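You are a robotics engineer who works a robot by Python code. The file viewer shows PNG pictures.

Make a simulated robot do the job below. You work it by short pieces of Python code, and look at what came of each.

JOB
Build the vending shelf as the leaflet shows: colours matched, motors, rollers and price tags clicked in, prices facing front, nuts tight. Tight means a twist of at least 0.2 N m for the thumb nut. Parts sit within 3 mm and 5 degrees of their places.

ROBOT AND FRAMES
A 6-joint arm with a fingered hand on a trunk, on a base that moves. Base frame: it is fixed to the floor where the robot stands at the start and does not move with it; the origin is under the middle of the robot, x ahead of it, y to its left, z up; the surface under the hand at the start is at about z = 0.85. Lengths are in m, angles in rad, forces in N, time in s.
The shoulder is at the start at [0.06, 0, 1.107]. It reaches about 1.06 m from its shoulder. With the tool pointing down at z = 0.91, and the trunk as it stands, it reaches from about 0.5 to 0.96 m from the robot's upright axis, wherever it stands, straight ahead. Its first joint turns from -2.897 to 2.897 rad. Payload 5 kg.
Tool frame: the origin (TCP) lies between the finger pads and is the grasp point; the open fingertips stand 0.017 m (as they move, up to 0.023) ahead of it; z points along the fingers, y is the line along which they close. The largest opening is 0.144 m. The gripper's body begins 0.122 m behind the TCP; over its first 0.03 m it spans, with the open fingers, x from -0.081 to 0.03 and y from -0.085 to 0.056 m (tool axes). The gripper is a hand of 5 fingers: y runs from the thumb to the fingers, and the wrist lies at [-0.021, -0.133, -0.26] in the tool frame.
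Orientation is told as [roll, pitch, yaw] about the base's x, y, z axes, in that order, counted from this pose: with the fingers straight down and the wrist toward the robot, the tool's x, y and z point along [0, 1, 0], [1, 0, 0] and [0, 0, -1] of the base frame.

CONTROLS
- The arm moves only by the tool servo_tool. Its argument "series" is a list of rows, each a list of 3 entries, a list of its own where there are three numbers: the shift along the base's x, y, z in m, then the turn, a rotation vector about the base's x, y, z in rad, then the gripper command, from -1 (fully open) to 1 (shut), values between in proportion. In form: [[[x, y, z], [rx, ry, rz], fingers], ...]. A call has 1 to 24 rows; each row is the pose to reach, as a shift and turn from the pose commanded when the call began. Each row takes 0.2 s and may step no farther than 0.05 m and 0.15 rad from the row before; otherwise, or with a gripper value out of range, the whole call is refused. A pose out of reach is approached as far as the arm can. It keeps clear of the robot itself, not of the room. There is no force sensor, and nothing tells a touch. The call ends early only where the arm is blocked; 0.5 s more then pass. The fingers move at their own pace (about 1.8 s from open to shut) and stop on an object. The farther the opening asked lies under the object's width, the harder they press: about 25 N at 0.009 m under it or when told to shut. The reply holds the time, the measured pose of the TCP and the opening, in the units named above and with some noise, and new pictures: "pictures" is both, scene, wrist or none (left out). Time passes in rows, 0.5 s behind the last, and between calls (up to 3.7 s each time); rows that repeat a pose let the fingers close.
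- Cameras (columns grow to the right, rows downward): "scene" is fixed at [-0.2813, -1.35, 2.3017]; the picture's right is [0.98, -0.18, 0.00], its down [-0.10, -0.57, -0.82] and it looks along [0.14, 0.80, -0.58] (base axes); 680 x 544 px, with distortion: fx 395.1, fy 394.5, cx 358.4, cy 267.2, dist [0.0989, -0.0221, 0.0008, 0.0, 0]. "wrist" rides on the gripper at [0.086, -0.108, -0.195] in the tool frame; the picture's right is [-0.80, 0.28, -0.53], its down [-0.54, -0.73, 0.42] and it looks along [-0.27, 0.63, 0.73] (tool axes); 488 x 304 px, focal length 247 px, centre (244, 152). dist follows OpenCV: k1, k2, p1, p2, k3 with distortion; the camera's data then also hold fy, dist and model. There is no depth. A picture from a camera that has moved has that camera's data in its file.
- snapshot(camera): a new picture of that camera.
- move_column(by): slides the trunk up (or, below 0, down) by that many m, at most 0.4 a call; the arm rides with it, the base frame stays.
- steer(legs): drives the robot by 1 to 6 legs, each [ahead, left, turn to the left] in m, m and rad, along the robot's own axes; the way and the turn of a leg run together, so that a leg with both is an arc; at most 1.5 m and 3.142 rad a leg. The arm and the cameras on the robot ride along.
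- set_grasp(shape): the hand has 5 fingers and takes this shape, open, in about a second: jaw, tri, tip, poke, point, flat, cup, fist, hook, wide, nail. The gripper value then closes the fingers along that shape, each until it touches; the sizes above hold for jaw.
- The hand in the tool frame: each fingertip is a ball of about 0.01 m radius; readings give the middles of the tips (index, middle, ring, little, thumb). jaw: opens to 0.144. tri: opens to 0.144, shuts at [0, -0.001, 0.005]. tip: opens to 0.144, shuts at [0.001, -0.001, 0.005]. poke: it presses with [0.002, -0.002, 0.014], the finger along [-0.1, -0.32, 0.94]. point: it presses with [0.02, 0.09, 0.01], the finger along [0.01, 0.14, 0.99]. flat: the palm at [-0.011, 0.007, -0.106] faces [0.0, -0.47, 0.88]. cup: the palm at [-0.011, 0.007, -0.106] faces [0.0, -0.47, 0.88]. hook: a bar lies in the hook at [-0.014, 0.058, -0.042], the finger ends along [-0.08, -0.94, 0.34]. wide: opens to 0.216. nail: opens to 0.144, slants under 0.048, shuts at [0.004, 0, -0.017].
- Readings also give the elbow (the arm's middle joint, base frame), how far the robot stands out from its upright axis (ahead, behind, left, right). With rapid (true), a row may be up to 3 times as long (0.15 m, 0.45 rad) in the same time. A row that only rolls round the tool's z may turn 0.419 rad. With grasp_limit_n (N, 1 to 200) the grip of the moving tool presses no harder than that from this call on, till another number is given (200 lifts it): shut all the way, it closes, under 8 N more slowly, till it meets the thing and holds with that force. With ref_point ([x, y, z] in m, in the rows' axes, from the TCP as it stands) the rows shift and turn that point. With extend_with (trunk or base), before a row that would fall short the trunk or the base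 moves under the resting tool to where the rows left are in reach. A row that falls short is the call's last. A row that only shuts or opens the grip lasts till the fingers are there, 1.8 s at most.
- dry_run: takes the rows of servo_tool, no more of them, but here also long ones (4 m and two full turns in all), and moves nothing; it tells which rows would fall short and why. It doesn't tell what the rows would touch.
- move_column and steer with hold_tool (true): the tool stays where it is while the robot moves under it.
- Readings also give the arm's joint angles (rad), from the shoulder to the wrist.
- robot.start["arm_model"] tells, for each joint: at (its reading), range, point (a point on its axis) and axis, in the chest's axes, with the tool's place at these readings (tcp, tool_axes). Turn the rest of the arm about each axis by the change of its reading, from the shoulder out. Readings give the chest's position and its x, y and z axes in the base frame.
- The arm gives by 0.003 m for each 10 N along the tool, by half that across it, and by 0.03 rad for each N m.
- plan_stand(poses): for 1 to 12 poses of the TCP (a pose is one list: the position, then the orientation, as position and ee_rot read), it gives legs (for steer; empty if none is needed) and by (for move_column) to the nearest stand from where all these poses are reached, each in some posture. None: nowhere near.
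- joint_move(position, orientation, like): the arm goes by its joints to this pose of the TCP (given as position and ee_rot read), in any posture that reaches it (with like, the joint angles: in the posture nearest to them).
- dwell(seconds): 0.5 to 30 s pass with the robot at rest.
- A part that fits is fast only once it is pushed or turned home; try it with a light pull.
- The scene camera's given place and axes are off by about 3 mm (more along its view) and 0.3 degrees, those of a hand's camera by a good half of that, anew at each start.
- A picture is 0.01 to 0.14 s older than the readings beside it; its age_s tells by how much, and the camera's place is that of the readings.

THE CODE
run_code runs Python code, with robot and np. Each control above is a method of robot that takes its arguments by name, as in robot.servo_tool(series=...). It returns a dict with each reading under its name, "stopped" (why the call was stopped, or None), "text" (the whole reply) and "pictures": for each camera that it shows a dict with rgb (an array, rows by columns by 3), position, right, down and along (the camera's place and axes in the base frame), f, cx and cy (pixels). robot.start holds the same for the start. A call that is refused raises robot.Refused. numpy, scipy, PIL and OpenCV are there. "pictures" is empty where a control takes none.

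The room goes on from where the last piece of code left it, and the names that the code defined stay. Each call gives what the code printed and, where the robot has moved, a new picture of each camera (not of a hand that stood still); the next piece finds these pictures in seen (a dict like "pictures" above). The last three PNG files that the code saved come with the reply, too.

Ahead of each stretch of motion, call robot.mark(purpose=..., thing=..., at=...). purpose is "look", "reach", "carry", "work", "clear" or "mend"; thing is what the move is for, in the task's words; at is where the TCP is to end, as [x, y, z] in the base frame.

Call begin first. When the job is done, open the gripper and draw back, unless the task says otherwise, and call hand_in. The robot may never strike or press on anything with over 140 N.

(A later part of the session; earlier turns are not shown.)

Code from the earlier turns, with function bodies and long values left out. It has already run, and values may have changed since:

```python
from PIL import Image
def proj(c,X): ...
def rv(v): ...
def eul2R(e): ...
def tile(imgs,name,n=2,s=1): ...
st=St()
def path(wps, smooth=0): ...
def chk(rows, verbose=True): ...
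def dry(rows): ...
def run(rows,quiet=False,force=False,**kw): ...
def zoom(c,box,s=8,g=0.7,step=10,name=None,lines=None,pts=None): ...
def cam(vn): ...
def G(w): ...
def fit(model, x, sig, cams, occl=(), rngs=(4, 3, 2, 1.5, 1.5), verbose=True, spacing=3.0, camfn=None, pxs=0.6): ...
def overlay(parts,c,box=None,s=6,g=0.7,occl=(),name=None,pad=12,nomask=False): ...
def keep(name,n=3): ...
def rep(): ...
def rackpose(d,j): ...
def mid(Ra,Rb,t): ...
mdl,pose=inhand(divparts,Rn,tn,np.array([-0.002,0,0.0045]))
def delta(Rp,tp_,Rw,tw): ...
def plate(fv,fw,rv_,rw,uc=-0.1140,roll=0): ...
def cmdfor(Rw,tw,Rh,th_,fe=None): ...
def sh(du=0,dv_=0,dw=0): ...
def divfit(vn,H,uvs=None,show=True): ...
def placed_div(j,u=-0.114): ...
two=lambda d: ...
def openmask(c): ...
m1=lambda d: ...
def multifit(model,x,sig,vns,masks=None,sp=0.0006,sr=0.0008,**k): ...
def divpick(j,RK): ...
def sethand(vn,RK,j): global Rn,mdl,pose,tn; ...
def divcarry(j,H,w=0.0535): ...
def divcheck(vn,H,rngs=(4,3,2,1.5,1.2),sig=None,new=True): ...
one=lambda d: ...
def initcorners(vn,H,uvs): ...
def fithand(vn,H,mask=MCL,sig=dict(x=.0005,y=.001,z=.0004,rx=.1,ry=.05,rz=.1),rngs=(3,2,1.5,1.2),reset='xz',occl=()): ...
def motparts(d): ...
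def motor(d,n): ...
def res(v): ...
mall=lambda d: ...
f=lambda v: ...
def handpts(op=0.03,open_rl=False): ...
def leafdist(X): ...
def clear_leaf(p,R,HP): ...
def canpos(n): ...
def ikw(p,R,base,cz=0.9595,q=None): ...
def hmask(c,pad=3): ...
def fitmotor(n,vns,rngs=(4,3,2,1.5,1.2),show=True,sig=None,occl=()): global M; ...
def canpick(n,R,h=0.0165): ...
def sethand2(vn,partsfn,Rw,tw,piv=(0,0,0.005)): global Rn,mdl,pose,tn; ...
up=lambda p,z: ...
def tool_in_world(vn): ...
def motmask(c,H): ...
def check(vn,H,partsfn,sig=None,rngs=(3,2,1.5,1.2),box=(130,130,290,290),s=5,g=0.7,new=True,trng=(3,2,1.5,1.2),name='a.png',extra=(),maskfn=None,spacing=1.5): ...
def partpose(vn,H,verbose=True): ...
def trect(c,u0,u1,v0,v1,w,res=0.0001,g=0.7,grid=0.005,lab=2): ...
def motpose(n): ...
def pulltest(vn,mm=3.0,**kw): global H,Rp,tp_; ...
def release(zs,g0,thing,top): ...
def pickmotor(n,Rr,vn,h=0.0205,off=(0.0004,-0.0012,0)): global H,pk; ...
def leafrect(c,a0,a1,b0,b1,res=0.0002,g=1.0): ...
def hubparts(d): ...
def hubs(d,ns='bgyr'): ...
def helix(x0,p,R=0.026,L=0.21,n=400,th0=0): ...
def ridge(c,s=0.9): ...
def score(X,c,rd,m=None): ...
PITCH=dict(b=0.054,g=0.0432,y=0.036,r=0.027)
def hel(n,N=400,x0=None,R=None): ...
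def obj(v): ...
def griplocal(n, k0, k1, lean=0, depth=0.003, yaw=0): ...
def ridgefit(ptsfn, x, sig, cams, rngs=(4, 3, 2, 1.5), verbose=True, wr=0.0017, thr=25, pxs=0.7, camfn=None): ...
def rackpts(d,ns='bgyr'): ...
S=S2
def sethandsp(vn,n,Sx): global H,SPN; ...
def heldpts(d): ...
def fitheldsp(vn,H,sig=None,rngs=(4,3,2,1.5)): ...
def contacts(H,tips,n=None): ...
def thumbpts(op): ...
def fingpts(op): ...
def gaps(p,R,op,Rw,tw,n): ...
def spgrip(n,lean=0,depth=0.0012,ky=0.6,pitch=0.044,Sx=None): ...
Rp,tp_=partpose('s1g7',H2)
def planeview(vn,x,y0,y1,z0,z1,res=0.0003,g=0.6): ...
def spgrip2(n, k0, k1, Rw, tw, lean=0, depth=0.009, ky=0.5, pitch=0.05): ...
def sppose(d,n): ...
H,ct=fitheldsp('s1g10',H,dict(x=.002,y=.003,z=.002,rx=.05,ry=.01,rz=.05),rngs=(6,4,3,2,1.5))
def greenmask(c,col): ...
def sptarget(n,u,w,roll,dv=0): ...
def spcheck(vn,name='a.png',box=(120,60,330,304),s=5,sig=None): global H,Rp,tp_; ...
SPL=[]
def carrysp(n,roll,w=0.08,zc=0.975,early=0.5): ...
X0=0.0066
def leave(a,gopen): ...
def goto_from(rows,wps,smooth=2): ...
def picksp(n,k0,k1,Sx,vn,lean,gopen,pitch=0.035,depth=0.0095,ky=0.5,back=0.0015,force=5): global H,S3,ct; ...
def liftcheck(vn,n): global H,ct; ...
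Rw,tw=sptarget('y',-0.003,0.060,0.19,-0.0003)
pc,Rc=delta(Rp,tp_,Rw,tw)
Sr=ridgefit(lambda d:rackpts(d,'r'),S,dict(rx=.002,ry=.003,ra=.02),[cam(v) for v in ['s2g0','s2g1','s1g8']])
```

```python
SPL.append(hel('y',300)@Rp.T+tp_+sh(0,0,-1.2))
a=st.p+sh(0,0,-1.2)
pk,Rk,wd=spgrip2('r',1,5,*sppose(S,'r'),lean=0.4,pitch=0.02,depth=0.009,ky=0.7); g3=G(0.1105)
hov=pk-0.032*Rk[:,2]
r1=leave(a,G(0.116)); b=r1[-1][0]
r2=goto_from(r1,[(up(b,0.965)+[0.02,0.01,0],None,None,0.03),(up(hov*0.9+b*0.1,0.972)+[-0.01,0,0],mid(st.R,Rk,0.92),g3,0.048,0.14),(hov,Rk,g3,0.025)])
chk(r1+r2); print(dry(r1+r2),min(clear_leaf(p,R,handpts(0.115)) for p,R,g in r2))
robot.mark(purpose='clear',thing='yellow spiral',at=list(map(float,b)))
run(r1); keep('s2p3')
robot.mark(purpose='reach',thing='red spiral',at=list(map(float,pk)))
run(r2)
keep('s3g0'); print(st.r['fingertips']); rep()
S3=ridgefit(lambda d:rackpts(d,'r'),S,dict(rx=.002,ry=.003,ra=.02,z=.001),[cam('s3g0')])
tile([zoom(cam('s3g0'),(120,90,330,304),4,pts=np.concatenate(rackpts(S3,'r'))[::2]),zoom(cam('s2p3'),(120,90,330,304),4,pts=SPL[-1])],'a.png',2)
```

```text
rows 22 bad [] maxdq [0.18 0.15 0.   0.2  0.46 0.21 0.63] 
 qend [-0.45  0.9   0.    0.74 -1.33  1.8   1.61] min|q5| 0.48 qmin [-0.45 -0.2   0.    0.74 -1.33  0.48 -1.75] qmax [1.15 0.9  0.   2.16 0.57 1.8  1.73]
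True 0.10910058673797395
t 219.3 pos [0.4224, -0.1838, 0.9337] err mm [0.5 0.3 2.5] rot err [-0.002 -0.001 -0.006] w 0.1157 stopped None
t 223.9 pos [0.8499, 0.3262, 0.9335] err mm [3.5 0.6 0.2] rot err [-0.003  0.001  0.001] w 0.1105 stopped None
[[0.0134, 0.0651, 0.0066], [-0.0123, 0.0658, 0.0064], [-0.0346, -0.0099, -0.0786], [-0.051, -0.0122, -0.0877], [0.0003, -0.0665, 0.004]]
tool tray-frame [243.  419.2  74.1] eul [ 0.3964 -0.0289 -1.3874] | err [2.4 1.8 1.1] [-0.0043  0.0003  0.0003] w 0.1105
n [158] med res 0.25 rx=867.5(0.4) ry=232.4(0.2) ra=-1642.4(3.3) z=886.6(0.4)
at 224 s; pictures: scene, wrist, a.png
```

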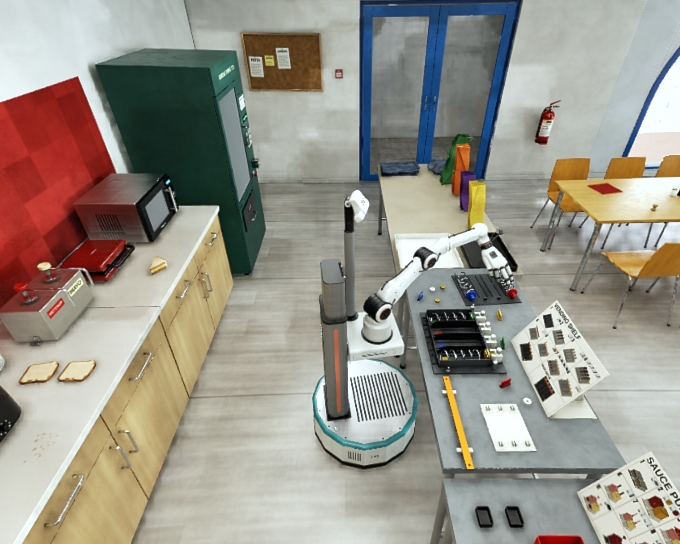

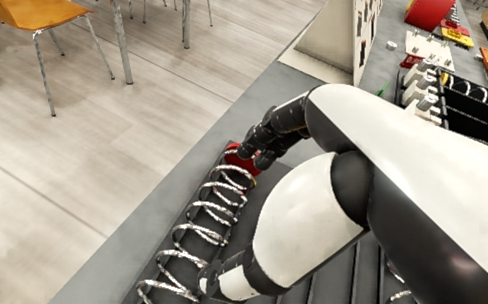

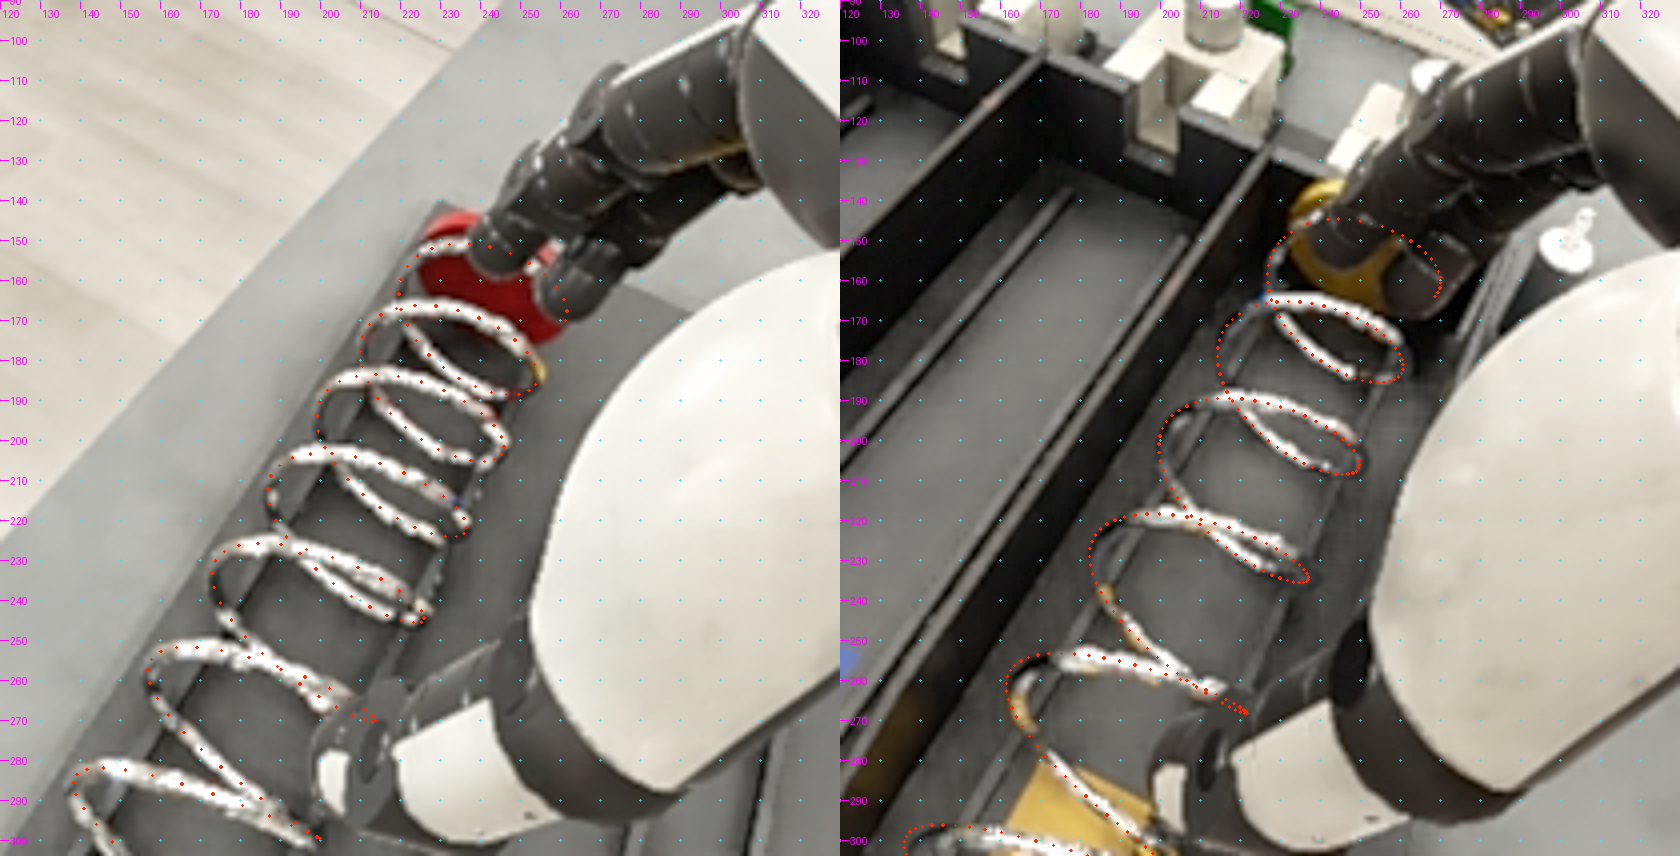

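```python
sethandsp('s3g0','r',S3); Rh,th_=pose(H); Xt=hel('r',8000)@Rh.T+th_; turn=np.linspace(0,8,8000)
tips=np.array([[0.012,0.0655,0.0058],[-0.012,0.0657,0.0058],[0,-0.0662,0.004]])
def report(d):
    for nm,t,ks in zip(['index','middle','thumb'],tips+d,[(0,1),(0,1),(5,6)]):
        out=[]
        for k in ks:
            sel=(np.abs(turn-k-0.2)<0.24); W=Xt[sel]; j=np.abs(W[:,0]-t[0]).argmin(); out.append(((W[j]-t)[1:]*1000).round(1))
        print(nm,out)
for d in ([0,0,0.032],[-0.002,0,0.032],[0.002,0,0.032]): print(d); report(np.array(d))
```

```text
[0, 0, 0.032]
index [array([15.5, -6.7]), array([-11.2,  -8.3])]
middle [array([ 16.5, -11.3]), array([-10.2,  -9.8])]
thumb [array([14.5, -6.1]), array([-12.1,  -4.1])]
[-0.002, 0, 0.032]
index [array([15.6, -8.1]), array([-11. ,  -9.3])]
middle [array([ 16.6, -10.6]), array([-10. ,  -8.9])]
thumb [array([14.6, -5.1]), array([-12. ,  -2.8])]
[0.002, 0, 0.032]
index [array([15.3, -5. ]), array([-11.3,  -7. ])]
middle [array([ 16.4, -11.7]), array([-10.3, -10.5])]
thumb [array([14.3, -6.8]), array([-12.3,  -5.1])]
at 224 s; pictures: none, as the robot has not moved
```

```python
pk=st.p+st.R@np.array([0.001,0.001,0.0315]); Rk=st.R
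run(path([(pk-0.016*Rk[:,2],Rk,g3,0.016),(pk,Rk,g3,0.005)]))
keep('s3g1'); rep()
S3=ridgefit(lambda d:rackpts(d,'r'),S3,dict(rx=.002,ry=.003,ra=.02,z=.001),[cam('s3g1')])
sethandsp('s3g1','r',S3); Rh,th_=pose(H); Xt=hel('r',8000)@Rh.T+th_
tips=np.array(st.r['fingertips'])[[0,1,4]]; print(tips); report(np.zeros(3))
zoom(cam('s3g1'),(150,110,330,304),5,pts=np.concatenate(rackpts(S3,'r'))[::2],name='a.png');
```

```text
t 225.4 pos [0.8603, 0.324, 0.9093] err mm [ 0.7 -0.4  4.6] rot err [-0.018 -0.004 -0.003] w 0.11 stopped None
tool tray-frame [254.9 420.   48.6] eul [ 0.4001 -0.0442 -1.3887] | err [1.2 1.8 4.3] [-0.0188 -0.006  -0.001 ] w 0.11
n [120] med res 0.25 rx=869.3(0.5) ry=233.0(0.2) ra=-1613.3(3.4) z=886.6(0.4)
[[ 0.0134  0.0651  0.0066]
 [-0.0126  0.0649  0.0046]
 [ 0.0003 -0.0665  0.004 ]]
index [array([14.2, -0.5]), array([-12.4,  -2.7])]
middle [array([16.5, -4.3]), array([-10.2,  -3.7])]
thumb [array([13.4, -5.1]), array([-13.3,  -4.6])]
at 225 s; pictures: scene, wrist, a.png
```

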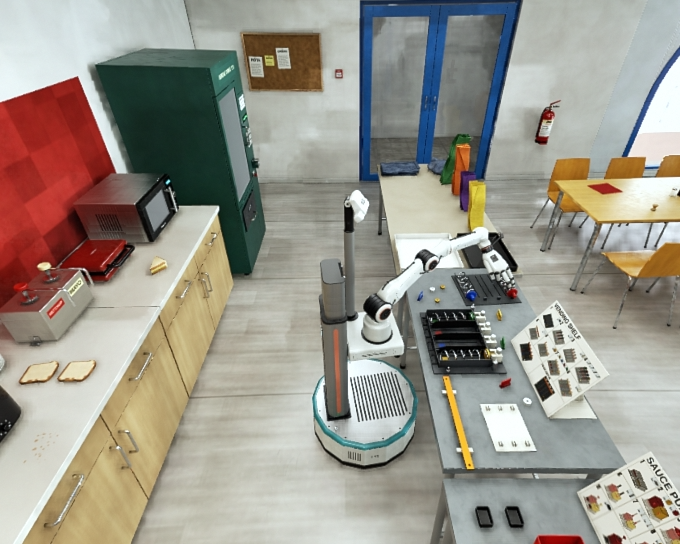

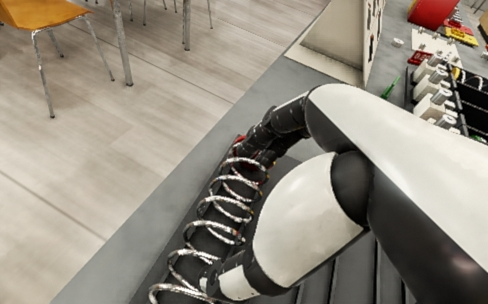

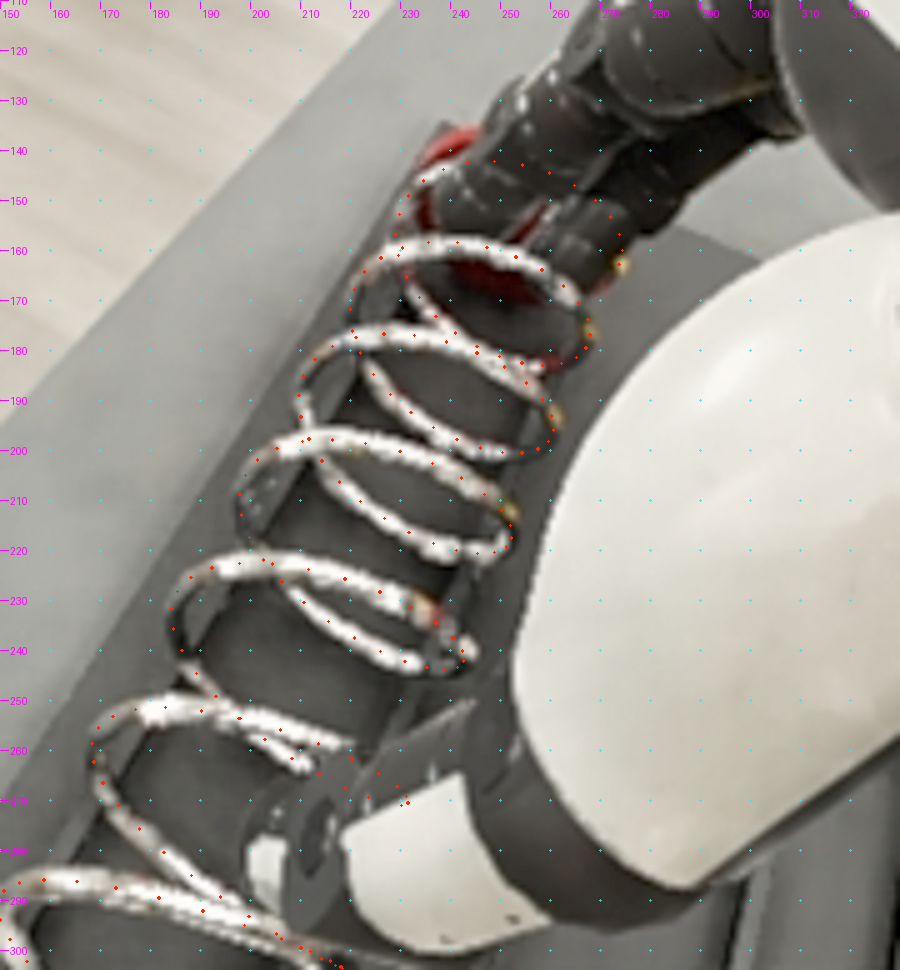

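```python
a=st.p-st.R[:,2]*0.003
run([(a,st.R,g3),(a,st.R,1),(a,st.R,1),(a,st.R,1),(a,st.R,1)],grasp_limit_n=5)
keep('s3g2'); rep(); H,ct=fitheldsp('s3g2',H,dict(x=.001,y=.002,z=.001,rx=.03,ry=.005,rz=.03)); contacts(H,st.r['fingertips'])
liftcheck('s3g3','r'); Rh,th_=pose(H); Xt=hel('r',8000)@Rh.T+th_; tips=np.array(st.r['fingertips'])[[0,1,4]]; report(np.zeros(3))
```

```text
t 226.9 pos [0.8602, 0.3236, 0.9096] err mm [ 1.8 -0.8  2.2] rot err [-0.018 -0.001 -0.001] w 0.1092 stopped None
tool tray-frame [256.4 419.3  49.4] eul [ 0.4    -0.0435 -1.3905] | err [3.8 1.3 2.3] [-0.0181 -0.0058 -0.0027] w 0.1092
n [124] med res 0.26 x=-0.1(0.3) y=-0.2(0.2) z=-0.0(0.5) rx=6.4(3.5) ry=-0.0(5.0) rz=-3.6(3.1)
index tip [12.7 64.   6.6] to wire [  0.5 -11.6  -2.6] dist 11.9 elev deg 13 turn 1.28
middle tip [-12.6  64.9   4.6] to wire [ -2.2 -10.2  -2.4] dist 10.7 elev deg 13 turn 1.11
thumb tip [  0.5 -64.5   5.5] to wire [-1.2 11.2 -6.8] dist 13.2 elev deg 31 turn 5.14
t 228.5 pos [0.8601, 0.3239, 0.9149] err mm [ 1.7 -0.5  0.5] rot err [-0.003 -0.001  0.002] w 0.1094 stopped None
n [110] med res 0.26 x=-4.4(0.3) y=-0.4(0.2) z=0.4(0.6) rx=15.3(3.6) ry=-0.6(5.0) rz=5.5(3.5)
part at [270.9 327.9  27.7] rot [ 0.0199  0.0326 -1.4655]
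index tip [12.6 63.7  5.2] to wire [ -2.3 -11.6   1.1] dist 11.8 elev deg -5 turn 1.30
middle tip [-11.7  63.8   6. ] to wire [-1.8 -9.8 -5.1] dist 11.2 elev deg 27 turn 1.15
thumb tip [  0.5 -64.5   5.5] to wire [-0.3 10.8 -7.8] dist 13.4 elev deg 36 turn 5.17
index [array([14.5,  7. ]), array([-11.9,   3.3])]
middle [array([16.8, -5.1]), array([-9.9, -5.5])]
thumb [array([10.8, -7.9]), array([-15.9,  -8.1])]
at 229 s; pictures: scene, wrist, a.png
```

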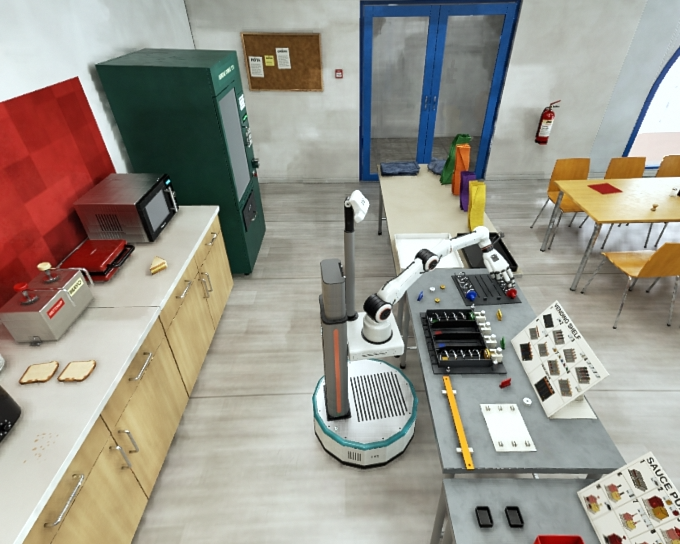

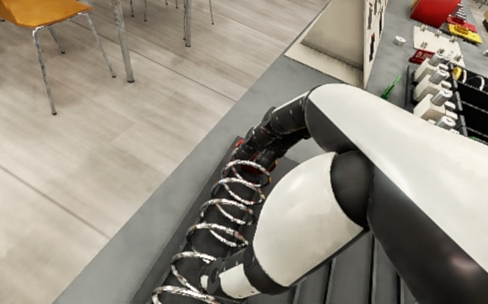

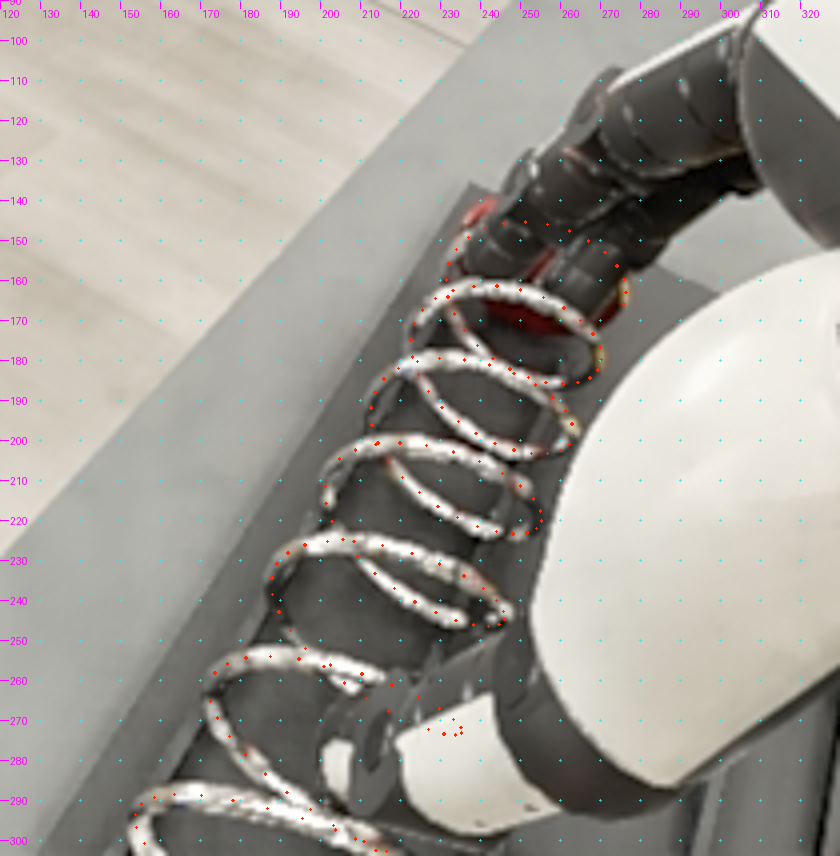

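```python
liftcheck('s3g4','r'); Rh,th_=pose(H); Xt=hel('r',8000)@Rh.T+th_; tips=np.array(st.r['fingertips'])[[0,1,4]]; report(np.zeros(3))
```

```text
t 229.3 pos [0.861, 0.3222, 0.9215] err mm [ 2.6 -2.2  0.1] rot err [ 0.002  0.001 -0.   ] w 0.1063 stopped None
n [94] med res 0.25 x=-9.5(0.3) y=0.4(0.3) z=0.6(0.7) rx=44.8(4.1) ry=-1.2(5.0) rz=20.1(3.3)
part at [265.7 327.9  28.4] rot [ 0.0417  0.0645 -1.4692]
index tip [12.2 60.6  5.7] to wire [-5.6 -7.8  4.4] dist 10.5 elev deg -25 turn 1.31
middle tip [-12.8  65.6   5.8] to wire [ -0.5 -11.   -3.9] dist 11.7 elev deg 19 turn 1.18
thumb tip [  1.1 -63.2   3.6] to wire [ 1.5 10.4 -7.3] dist 12.8 elev deg 35 turn 5.21
index [array([15.5, 24.8]), array([-9.2, 12.6])]
middle [array([15.6, -2.3]), array([-11.1,  -3.9])]
thumb [array([10.5, -7.4]), array([-16.2,  -8.9])]
at 229 s; pictures: scene, wrist, a.png
```

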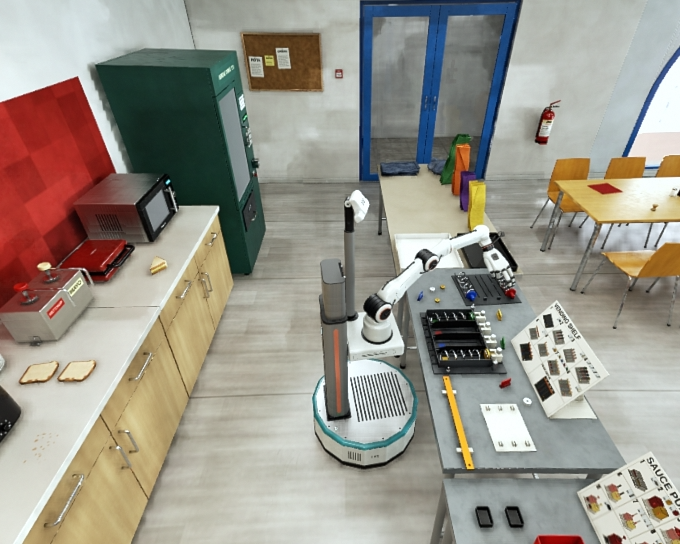

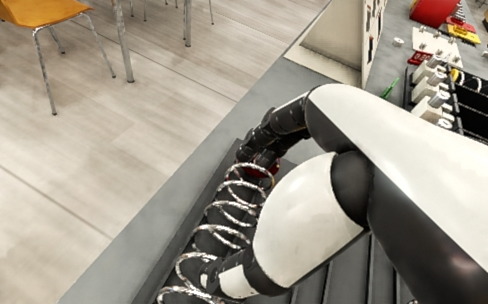

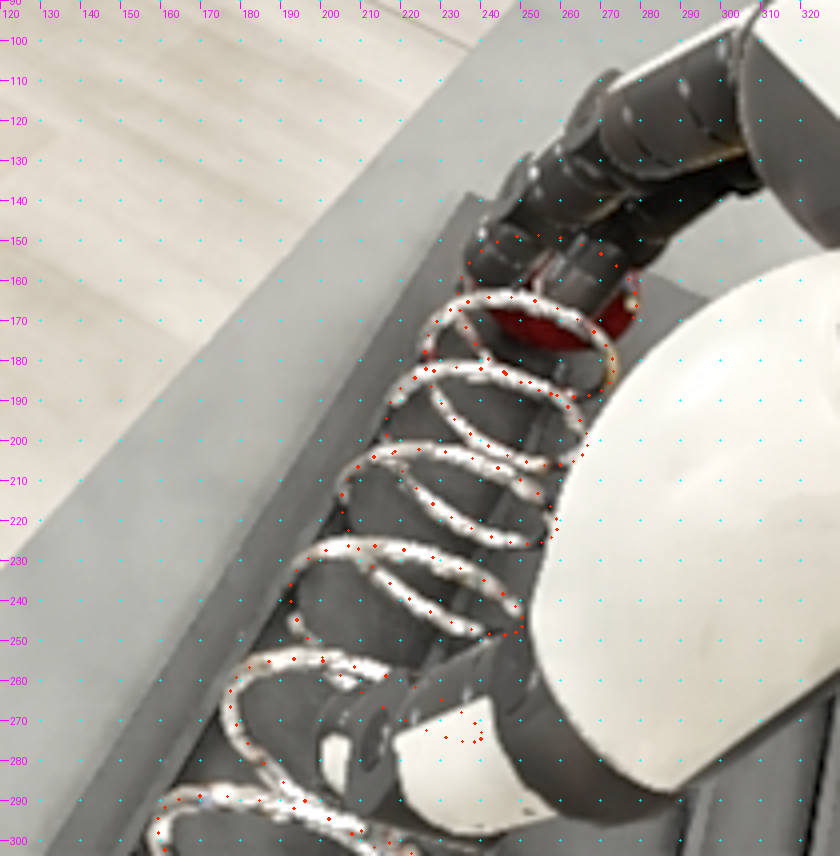

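```python
robot.mark(purpose='mend',thing='red spiral',at=list(map(float,st.p+[0,0,0.02])))
a=st.p+[0,0,-0.0115]; R=st.R
def spgrip3(n,k1,Rw,tw,lean=0,h=0.021,be=0.04,pitch=0.0,fclear=0.0):
    # fingers on the disc's rear face h above the axis, thumb on arc k1; tool pose for tips at contact, and span
    p=PITCH[n]; Rl=rv(np.array([lean,0,0]))@eul2R([0,0,be])
    x1=-X0-p*(k1+(np.pi/2-lean)/2/np.pi); L=(-x1)*0.994+0.0017
    c=-Rl[:,2]*h-Rl[:,1]*(L/2-fclear/2)
    Rl2=Rl@rv(np.array([pitch,0,0]))
    return Rw@(c-Rl2@[0,0,0.0055])+tw,Rw@Rl2,L
pk,Rk,wd=spgrip3('r',4,*sppose(S,'r'),lean=0.4,fclear=0.004); print(pk,wd); g4=G(wd+0.0065)
hov=pk-0.033*Rk[:,2]
rows=path([(a,None,1,0.004)])+[(a,R,G(0.115))]+[(a-R[:,2]*d,R,G(0.116)) for d in (0.005,0.012,0.025)]+[(hov*0.5+(a-R[:,2]*0.034)*0.5,mid(R,Rk,.5),g4),(hov,Rk,g4),(hov,Rk,g4)]
run(rows)
keep('s3g5'); print(st.r['fingertips']); rep()
c=cam('s3g5'); rd=ridge(c,1.2); m=hmask(c,1); best=[]
for dx in np.arange(-0.012,0.011,0.002):
  for dy in np.arange(-0.01,0.012,0.002):
    for da in np.arange(-0.06,0.07,0.02):
      d=dict(S); d['rx']+=dx; d['ry']+=dy; d['ra']+=da; d['z']=0.886; s=score(rackpts(d,'r')[0][::2],c,rd,m); best.append((s[0]/(s[1]+10),dx,dy,da))
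best.sort(reverse=True); print(np.round(best[:3],3)); d=dict(S); d['rx']+=best[0][1]; d['ry']+=best[0][2]; d['ra']+=best[0][3]; d['z']=0.886
S3=ridgefit(lambda d:rackpts(d,'r'),d,dict(rx=.003,ry=.004,ra=.03,z=.001),[c])
c['mask']=m; S5=fit(lambda d:hubs(d,'r'),S3,dict(ry=.006,rx=.001),[c],rngs=(5,4,3,2,1.5,1.2),spacing=1.0)
tile([zoom(c,(150,110,330,304),4,pts=np.concatenate(rackpts(S3,'r'))[::2]),overlay(hubs(S5,'r'),c,(200,120,290,200),9,0.6,nomask=True)],'a.png',2)
```

```text
[0.8583 0.2921 0.9085] 0.12061333985491988
t 232.6 pos [0.8478, 0.2916, 0.9414] err mm [ 2.3 -1.5  2.5] rot err [-0.001  0.001  0.002] w 0.1323 stopped None
[[0.0124, 0.0739, 0.0056], [-0.0123, 0.0741, 0.0048], [-0.0353, -0.0095, -0.0792], [-0.052, -0.0117, -0.0881], [-0.0001, -0.0755, 0.0054]]
tool tray-frame [245.7 387.   80.6] eul [ 0.4009 -0.0166 -1.4601] | err [1.4 1.8 2. ] [-0.0009 -0.0013  0.0007] w 0.1323
[[31.522 -0.002 -0.004 -0.04 ]
 [31.45   0.    -0.004 -0.02 ]
 [30.1    0.002 -0.004  0.   ]]
n [127] med res 0.25 rx=868.4(0.5) ry=228.2(0.2) ra=-1640.2(4.0) z=885.8(0.5)
n [62] med res 0.36 ry=230.7(0.2) rx=870.1(0.2)
at 233 s; pictures: scene, wrist, a.png
```

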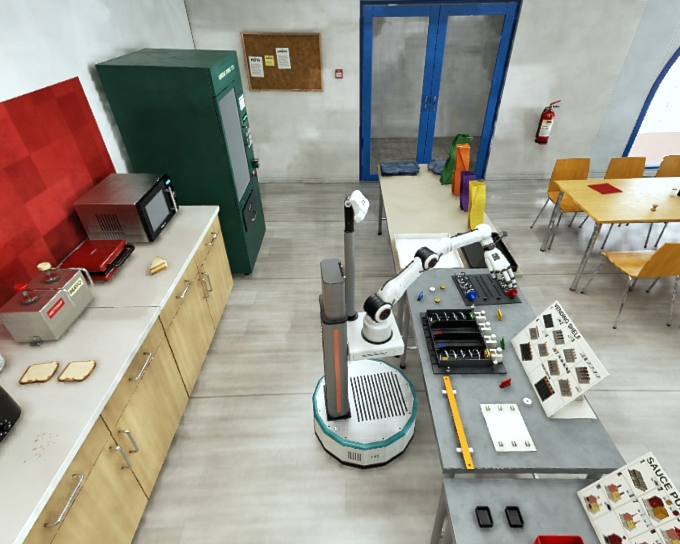

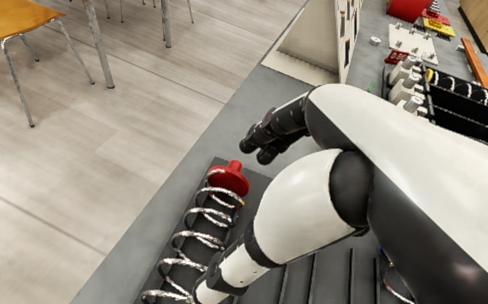

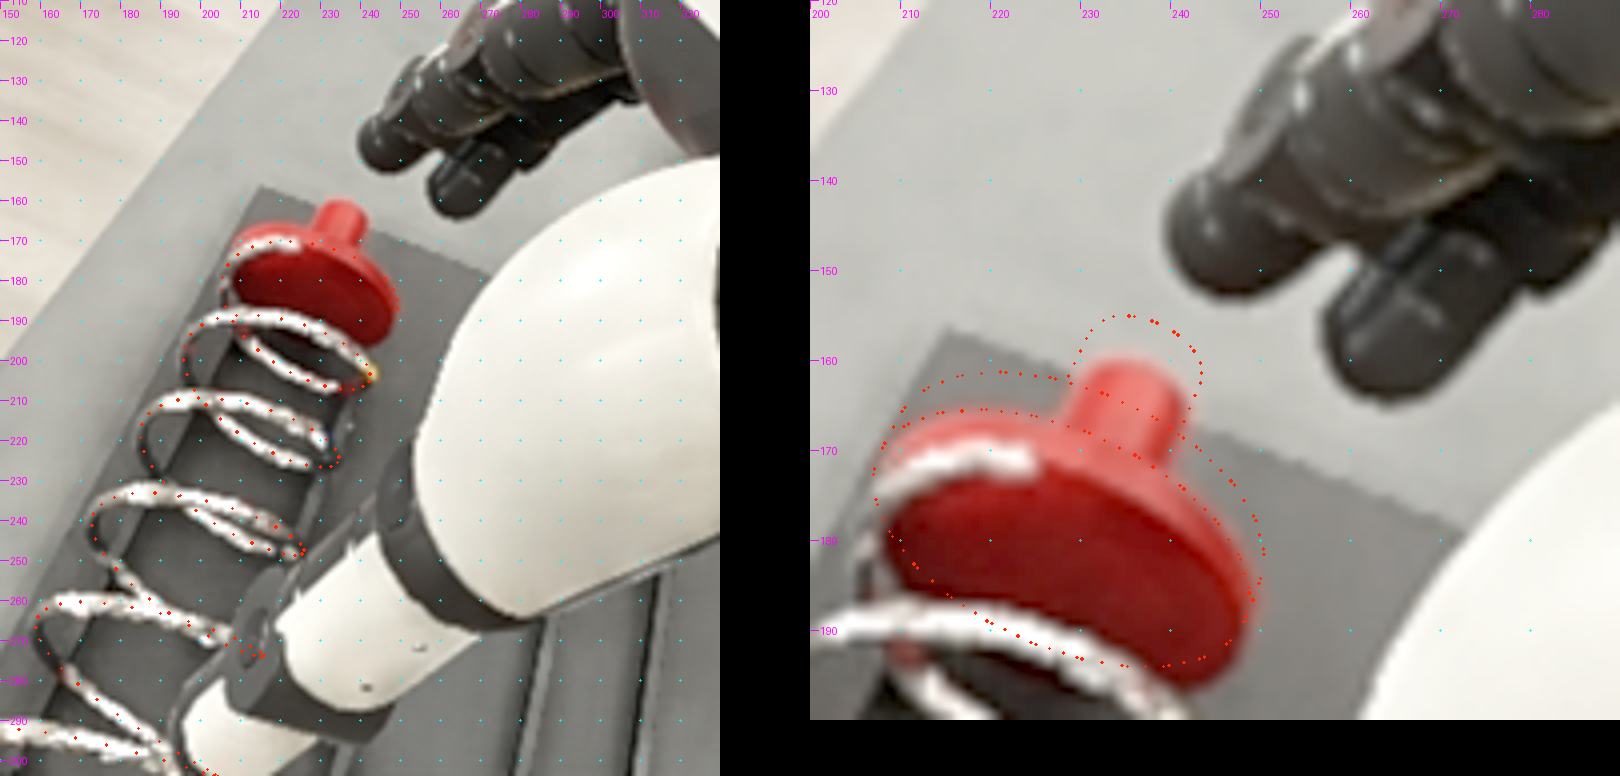

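```python
d=dict(S3); d['ry']=0.2365
S5=fit(lambda d:hubs(d,'r'),d,dict(ry=.003,rx=.001),[c],rngs=(2,1.5,1.2,1.2),spacing=1.0)
print('offset',(S5['ry']-S3['ry']),'-> roll',(S5['ry']-S3['ry']-0.0012)/0.027*2*np.pi)
X=rackpts(S3,'r')[0]; uv=proj(c,X[:40]); k=np.linalg.norm(uv-[224.5,171.3],axis=1).argmin(); print('wire start at turn angle',k/419*8*2*np.pi)
Image.fromarray(overlay(hubs(S5,'r'),c,(200,130,280,205),9,0.6,nomask=True)).save('a.png')
sethandsp('s3g5','r',S3); Rh,th_=pose(H); Xt=hel('r',8000)@Rh.T+th_
HOFF=-(S5['ry']-S3['ry']-0.0008); hub=th_+Rh@[HOFF,0,0]; print('hub in tool',hub*1000,Rh[:,0])
for k in range(8):
    sel=(np.abs(turn-k-0.2)<0.24); W=Xt[sel]; j=np.abs(W[:,0]).argmin(); print(k,(W[j]*1000).round(1))
```

```text
n [95] med res 0.35 ry=236.9(0.2) rx=869.6(0.2)
offset 0.008687068995964747 -> roll 1.7423200707142783
wire start at turn angle 1.7994802789058482
hub in tool [-0.024  56.9108 60.8899] [-0.0398  0.9992  0.0012]
0 [-0.1 53.2 34. ]
1 [ 0.  26.4 34. ]
2 [-0.1 -0.5 34. ]
3 [ -0.  -27.3  34.1]
4 [ -0.1 -54.2  34.2]
5 [  0.  -81.   34.4]
6 [  -0.1 -107.9   34.6]
7 [   0.1 -134.7   34.8]
at 233 s; pictures: a.png
```

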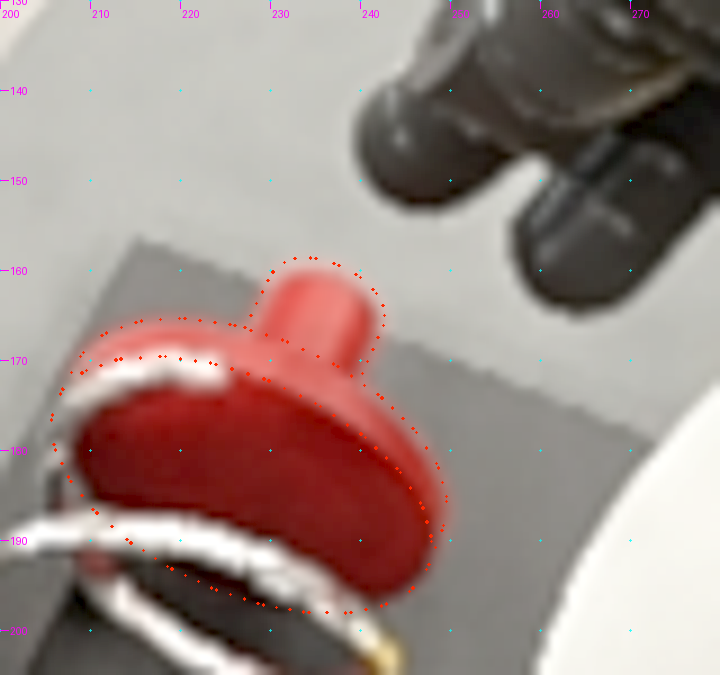

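```python
g4=G(0.1188)
Rk=st.R@rv(np.array([-0.015,0,0])); pk=st.p+st.R@np.array([0.0,0.0025,0.0355])
robot.mark(purpose='reach',thing='red spiral',at=list(map(float,pk)))
b=pk-0.026*Rk[:,2]
run([(b,Rk,g4),(b,Rk,g4)]+goto_from([(b,Rk,g4)],[(pk,Rk,g4,0.007)],0)+[(pk,Rk,1)]*5,grasp_limit_n=6)
keep('s3g6'); rep()
S3=ridgefit(lambda d:rackpts(d,'r'),S3,dict(rx=.002,ry=.004,ra=.02,z=.001),[cam('s3g6')],rngs=(5,4,3,2,1.5))
sethandsp('s3g6','r',S3); H,ct=fitheldsp('s3g6',H,dict(x=.001,y=.002,z=.001,rx=.03,ry=.005,rz=.03))
def discrep():
    global Xt,tips
    Rh,th_=pose(H); hub=th_+Rh@[HOFF,0,0]; tips=np.array(st.r['fingertips'])[[0,1,4]]
    for t in tips[:2]:
        v=Rh.T@(t-hub); print('finger: behind face %.1f radial %.1f'%(v[0]*1000,np.hypot(v[1],v[2])*1000))
    Xt=hel('r',8000)@Rh.T+th_; dd=np.linalg.norm(Xt-tips[2],axis=1); print('thumb to wire',((Xt[dd.argmin()]-tips[2])*1000).round(1),st.r['gripper_width'])
discrep(); zoom(ct,(150,110,330,304),5,pts=heldpts(H)[0][::2],name='b.png');
```

```text
t 236.0 pos [0.8612, 0.2884, 0.9073] err mm [ 2.  -1.2  1.1] rot err [ 0.    -0.    -0.002] w 0.1088 stopped None
tool tray-frame [259.9 384.5  46.2] eul [ 0.3993 -0.0252 -1.469 ] | err [1.5 0.9 0.3] [ 0.0041  0.001  -0.0024] w 0.1088
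n [123] med res 0.26 rx=869.8(0.4) ry=228.2(0.2) ra=-1638.6(3.7) z=885.3(0.5)
n [126] med res 0.25 x=0.1(0.2) y=0.0(0.2) z=0.4(0.5) rx=-4.6(4.1) ry=0.0(5.0) rz=-1.3(3.4)
finger: behind face 8.0 radial 23.0
finger: behind face 7.6 radial 24.2
thumb to wire [ 0.1 11.1 -5.7] 0.1088
at 236 s; pictures: scene, wrist, b.png
```

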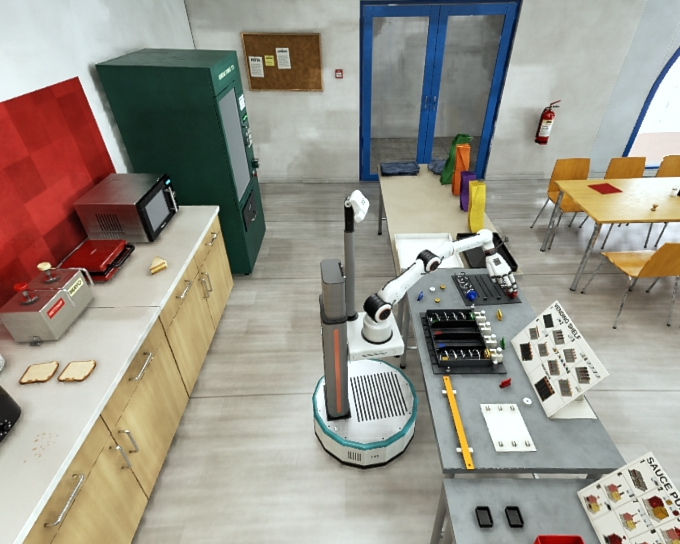

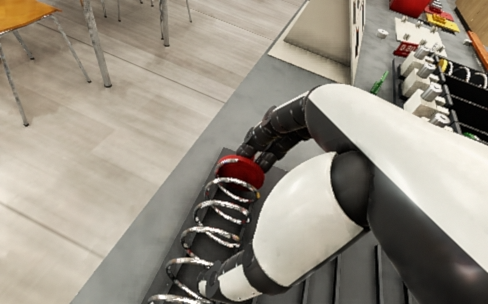

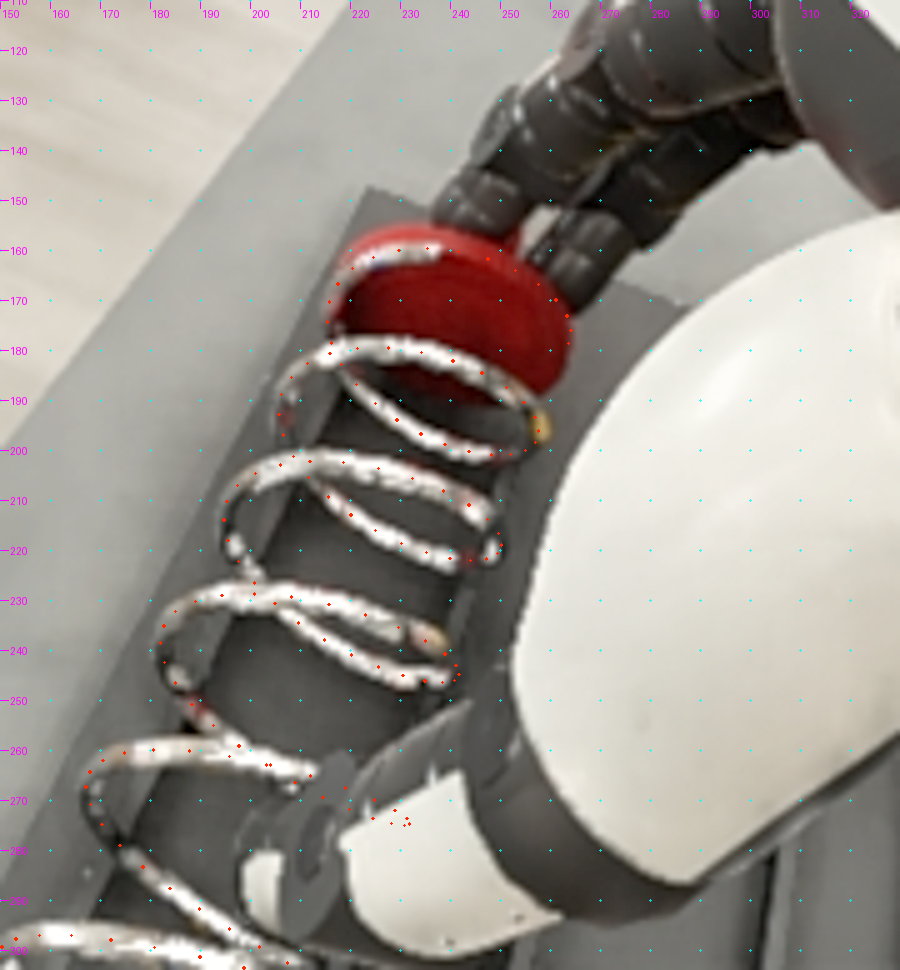

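```python
HOFF-=0.0015
liftcheck('s3g7','r'); discrep()
```

```text
t 236.9 pos [0.8606, 0.2877, 0.9146] err mm [ 1.4 -1.9  1.4] rot err [ 0.002  0.003 -0.002] w 0.1089 stopped None
n [122] med res 0.27 x=-0.7(0.3) y=0.2(0.2) z=0.5(0.5) rx=-0.6(4.2) ry=-0.1(5.0) rz=-4.2(3.7)
part at [277.9 323.3  30.9] rot [-0.0056 -0.0017 -1.4907]
index tip [11.9 61.8  4.8] to wire [ -0.4 -13.2  -4. ] dist 13.8 elev deg 17 turn 0.25
middle tip [-12.4  60.6   6.1] to wire [-2.4 -8.4 -1.5] dist 8.8 elev deg 10 turn 0.08
thumb tip [ -0.2 -68.5   4. ] to wire [ 0.4 11.1 -6. ] dist 12.6 elev deg 28 turn 4.16
finger: behind face 9.4 radial 23.7
finger: behind face 8.9 radial 24.2
thumb to wire [ 0.5 11.1 -6. ] 0.1089
at 237 s; pictures: scene, wrist, a.png
```

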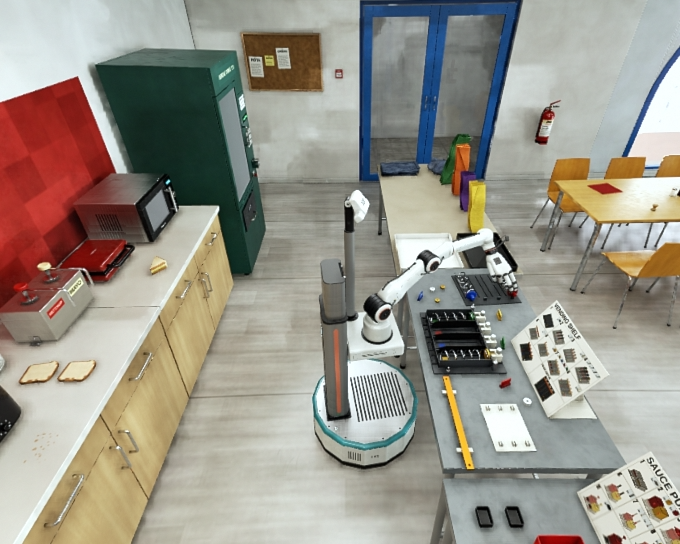

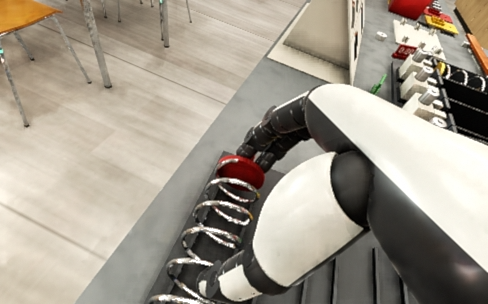

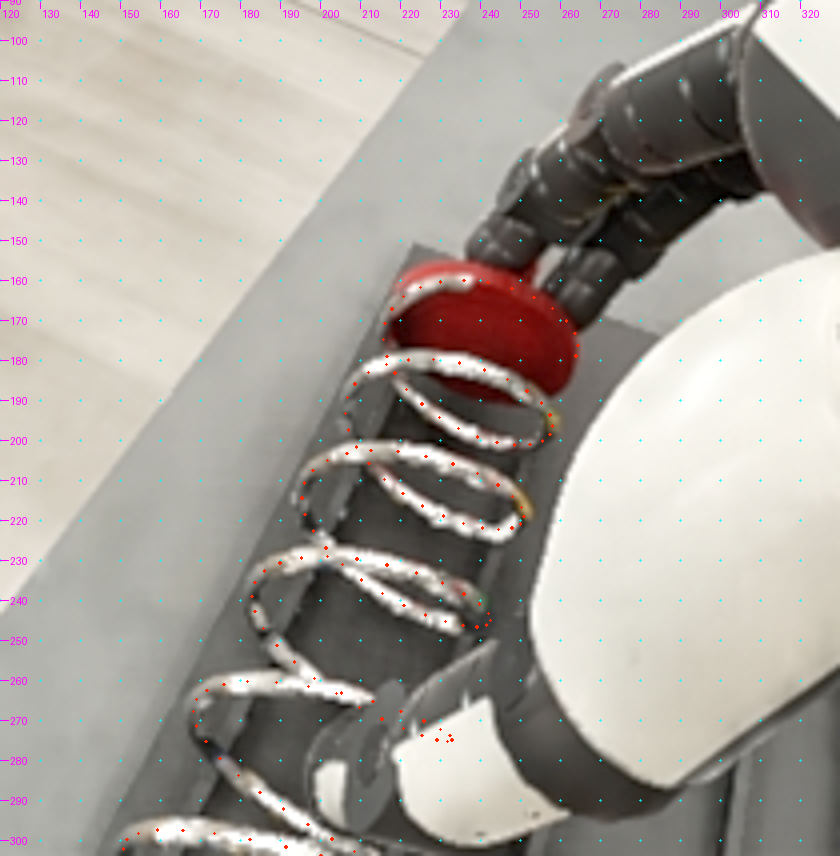

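```python
rows=carrysp('r',-0.38,early=-0.25)
run(rows+[rows[-1]])
spcheck('s3p0'); rep(); discrep()
```

```text
rows 23 bad [] maxdq [0.1  0.1  0.   0.14 0.18 0.1  0.28] 
 qend [ 0.54 -0.33  0.    2.2   0.21  0.82 -0.87] min|q5| 0.8 qmin [-0.41 -0.34  0.    0.68 -1.36  0.8  -0.87] qmax [0.54 0.96 0.   2.2  0.21 1.83 1.67]
t 242.6 pos [0.5002, -0.0087, 0.9676] err mm [ 1.6 -2.6  1.4] rot err [ 0.    -0.003 -0.003] w 0.1094 stopped None
n [122] med res 0.25 x=-0.3(0.3) y=0.1(0.2) z=0.4(0.4) rx=-0.1(3.7) ry=0.1(5.0) rz=-2.4(4.1)
n [1349] med res 0.23 a=0.4(0.3) b=0.7(0.2) c=-0.8(0.1) d=-0.1(0.5) e=-0.2(0.8) f=-0.0(0.3)
hub [-4.1 41.9 80.6] front [-226.7   42.7   80.9] yaw -0.0037 pitch(hub up) -0.0013 roll -0.380
tool tray-frame [-56.4  37.3 106.6] eul [ 0.0195 -0.0122  0.0271] | err [-0.3 -2.   0.7] [ 0.002  -0.0011 -0.0019] w 0.1094
finger: behind face 9.5 radial 23.5
finger: behind face 9.1 radial 24.3
thumb to wire [ 0.2 12.  -7.1] 0.1094
at 243 s; pictures: scene, wrist, a.png
```

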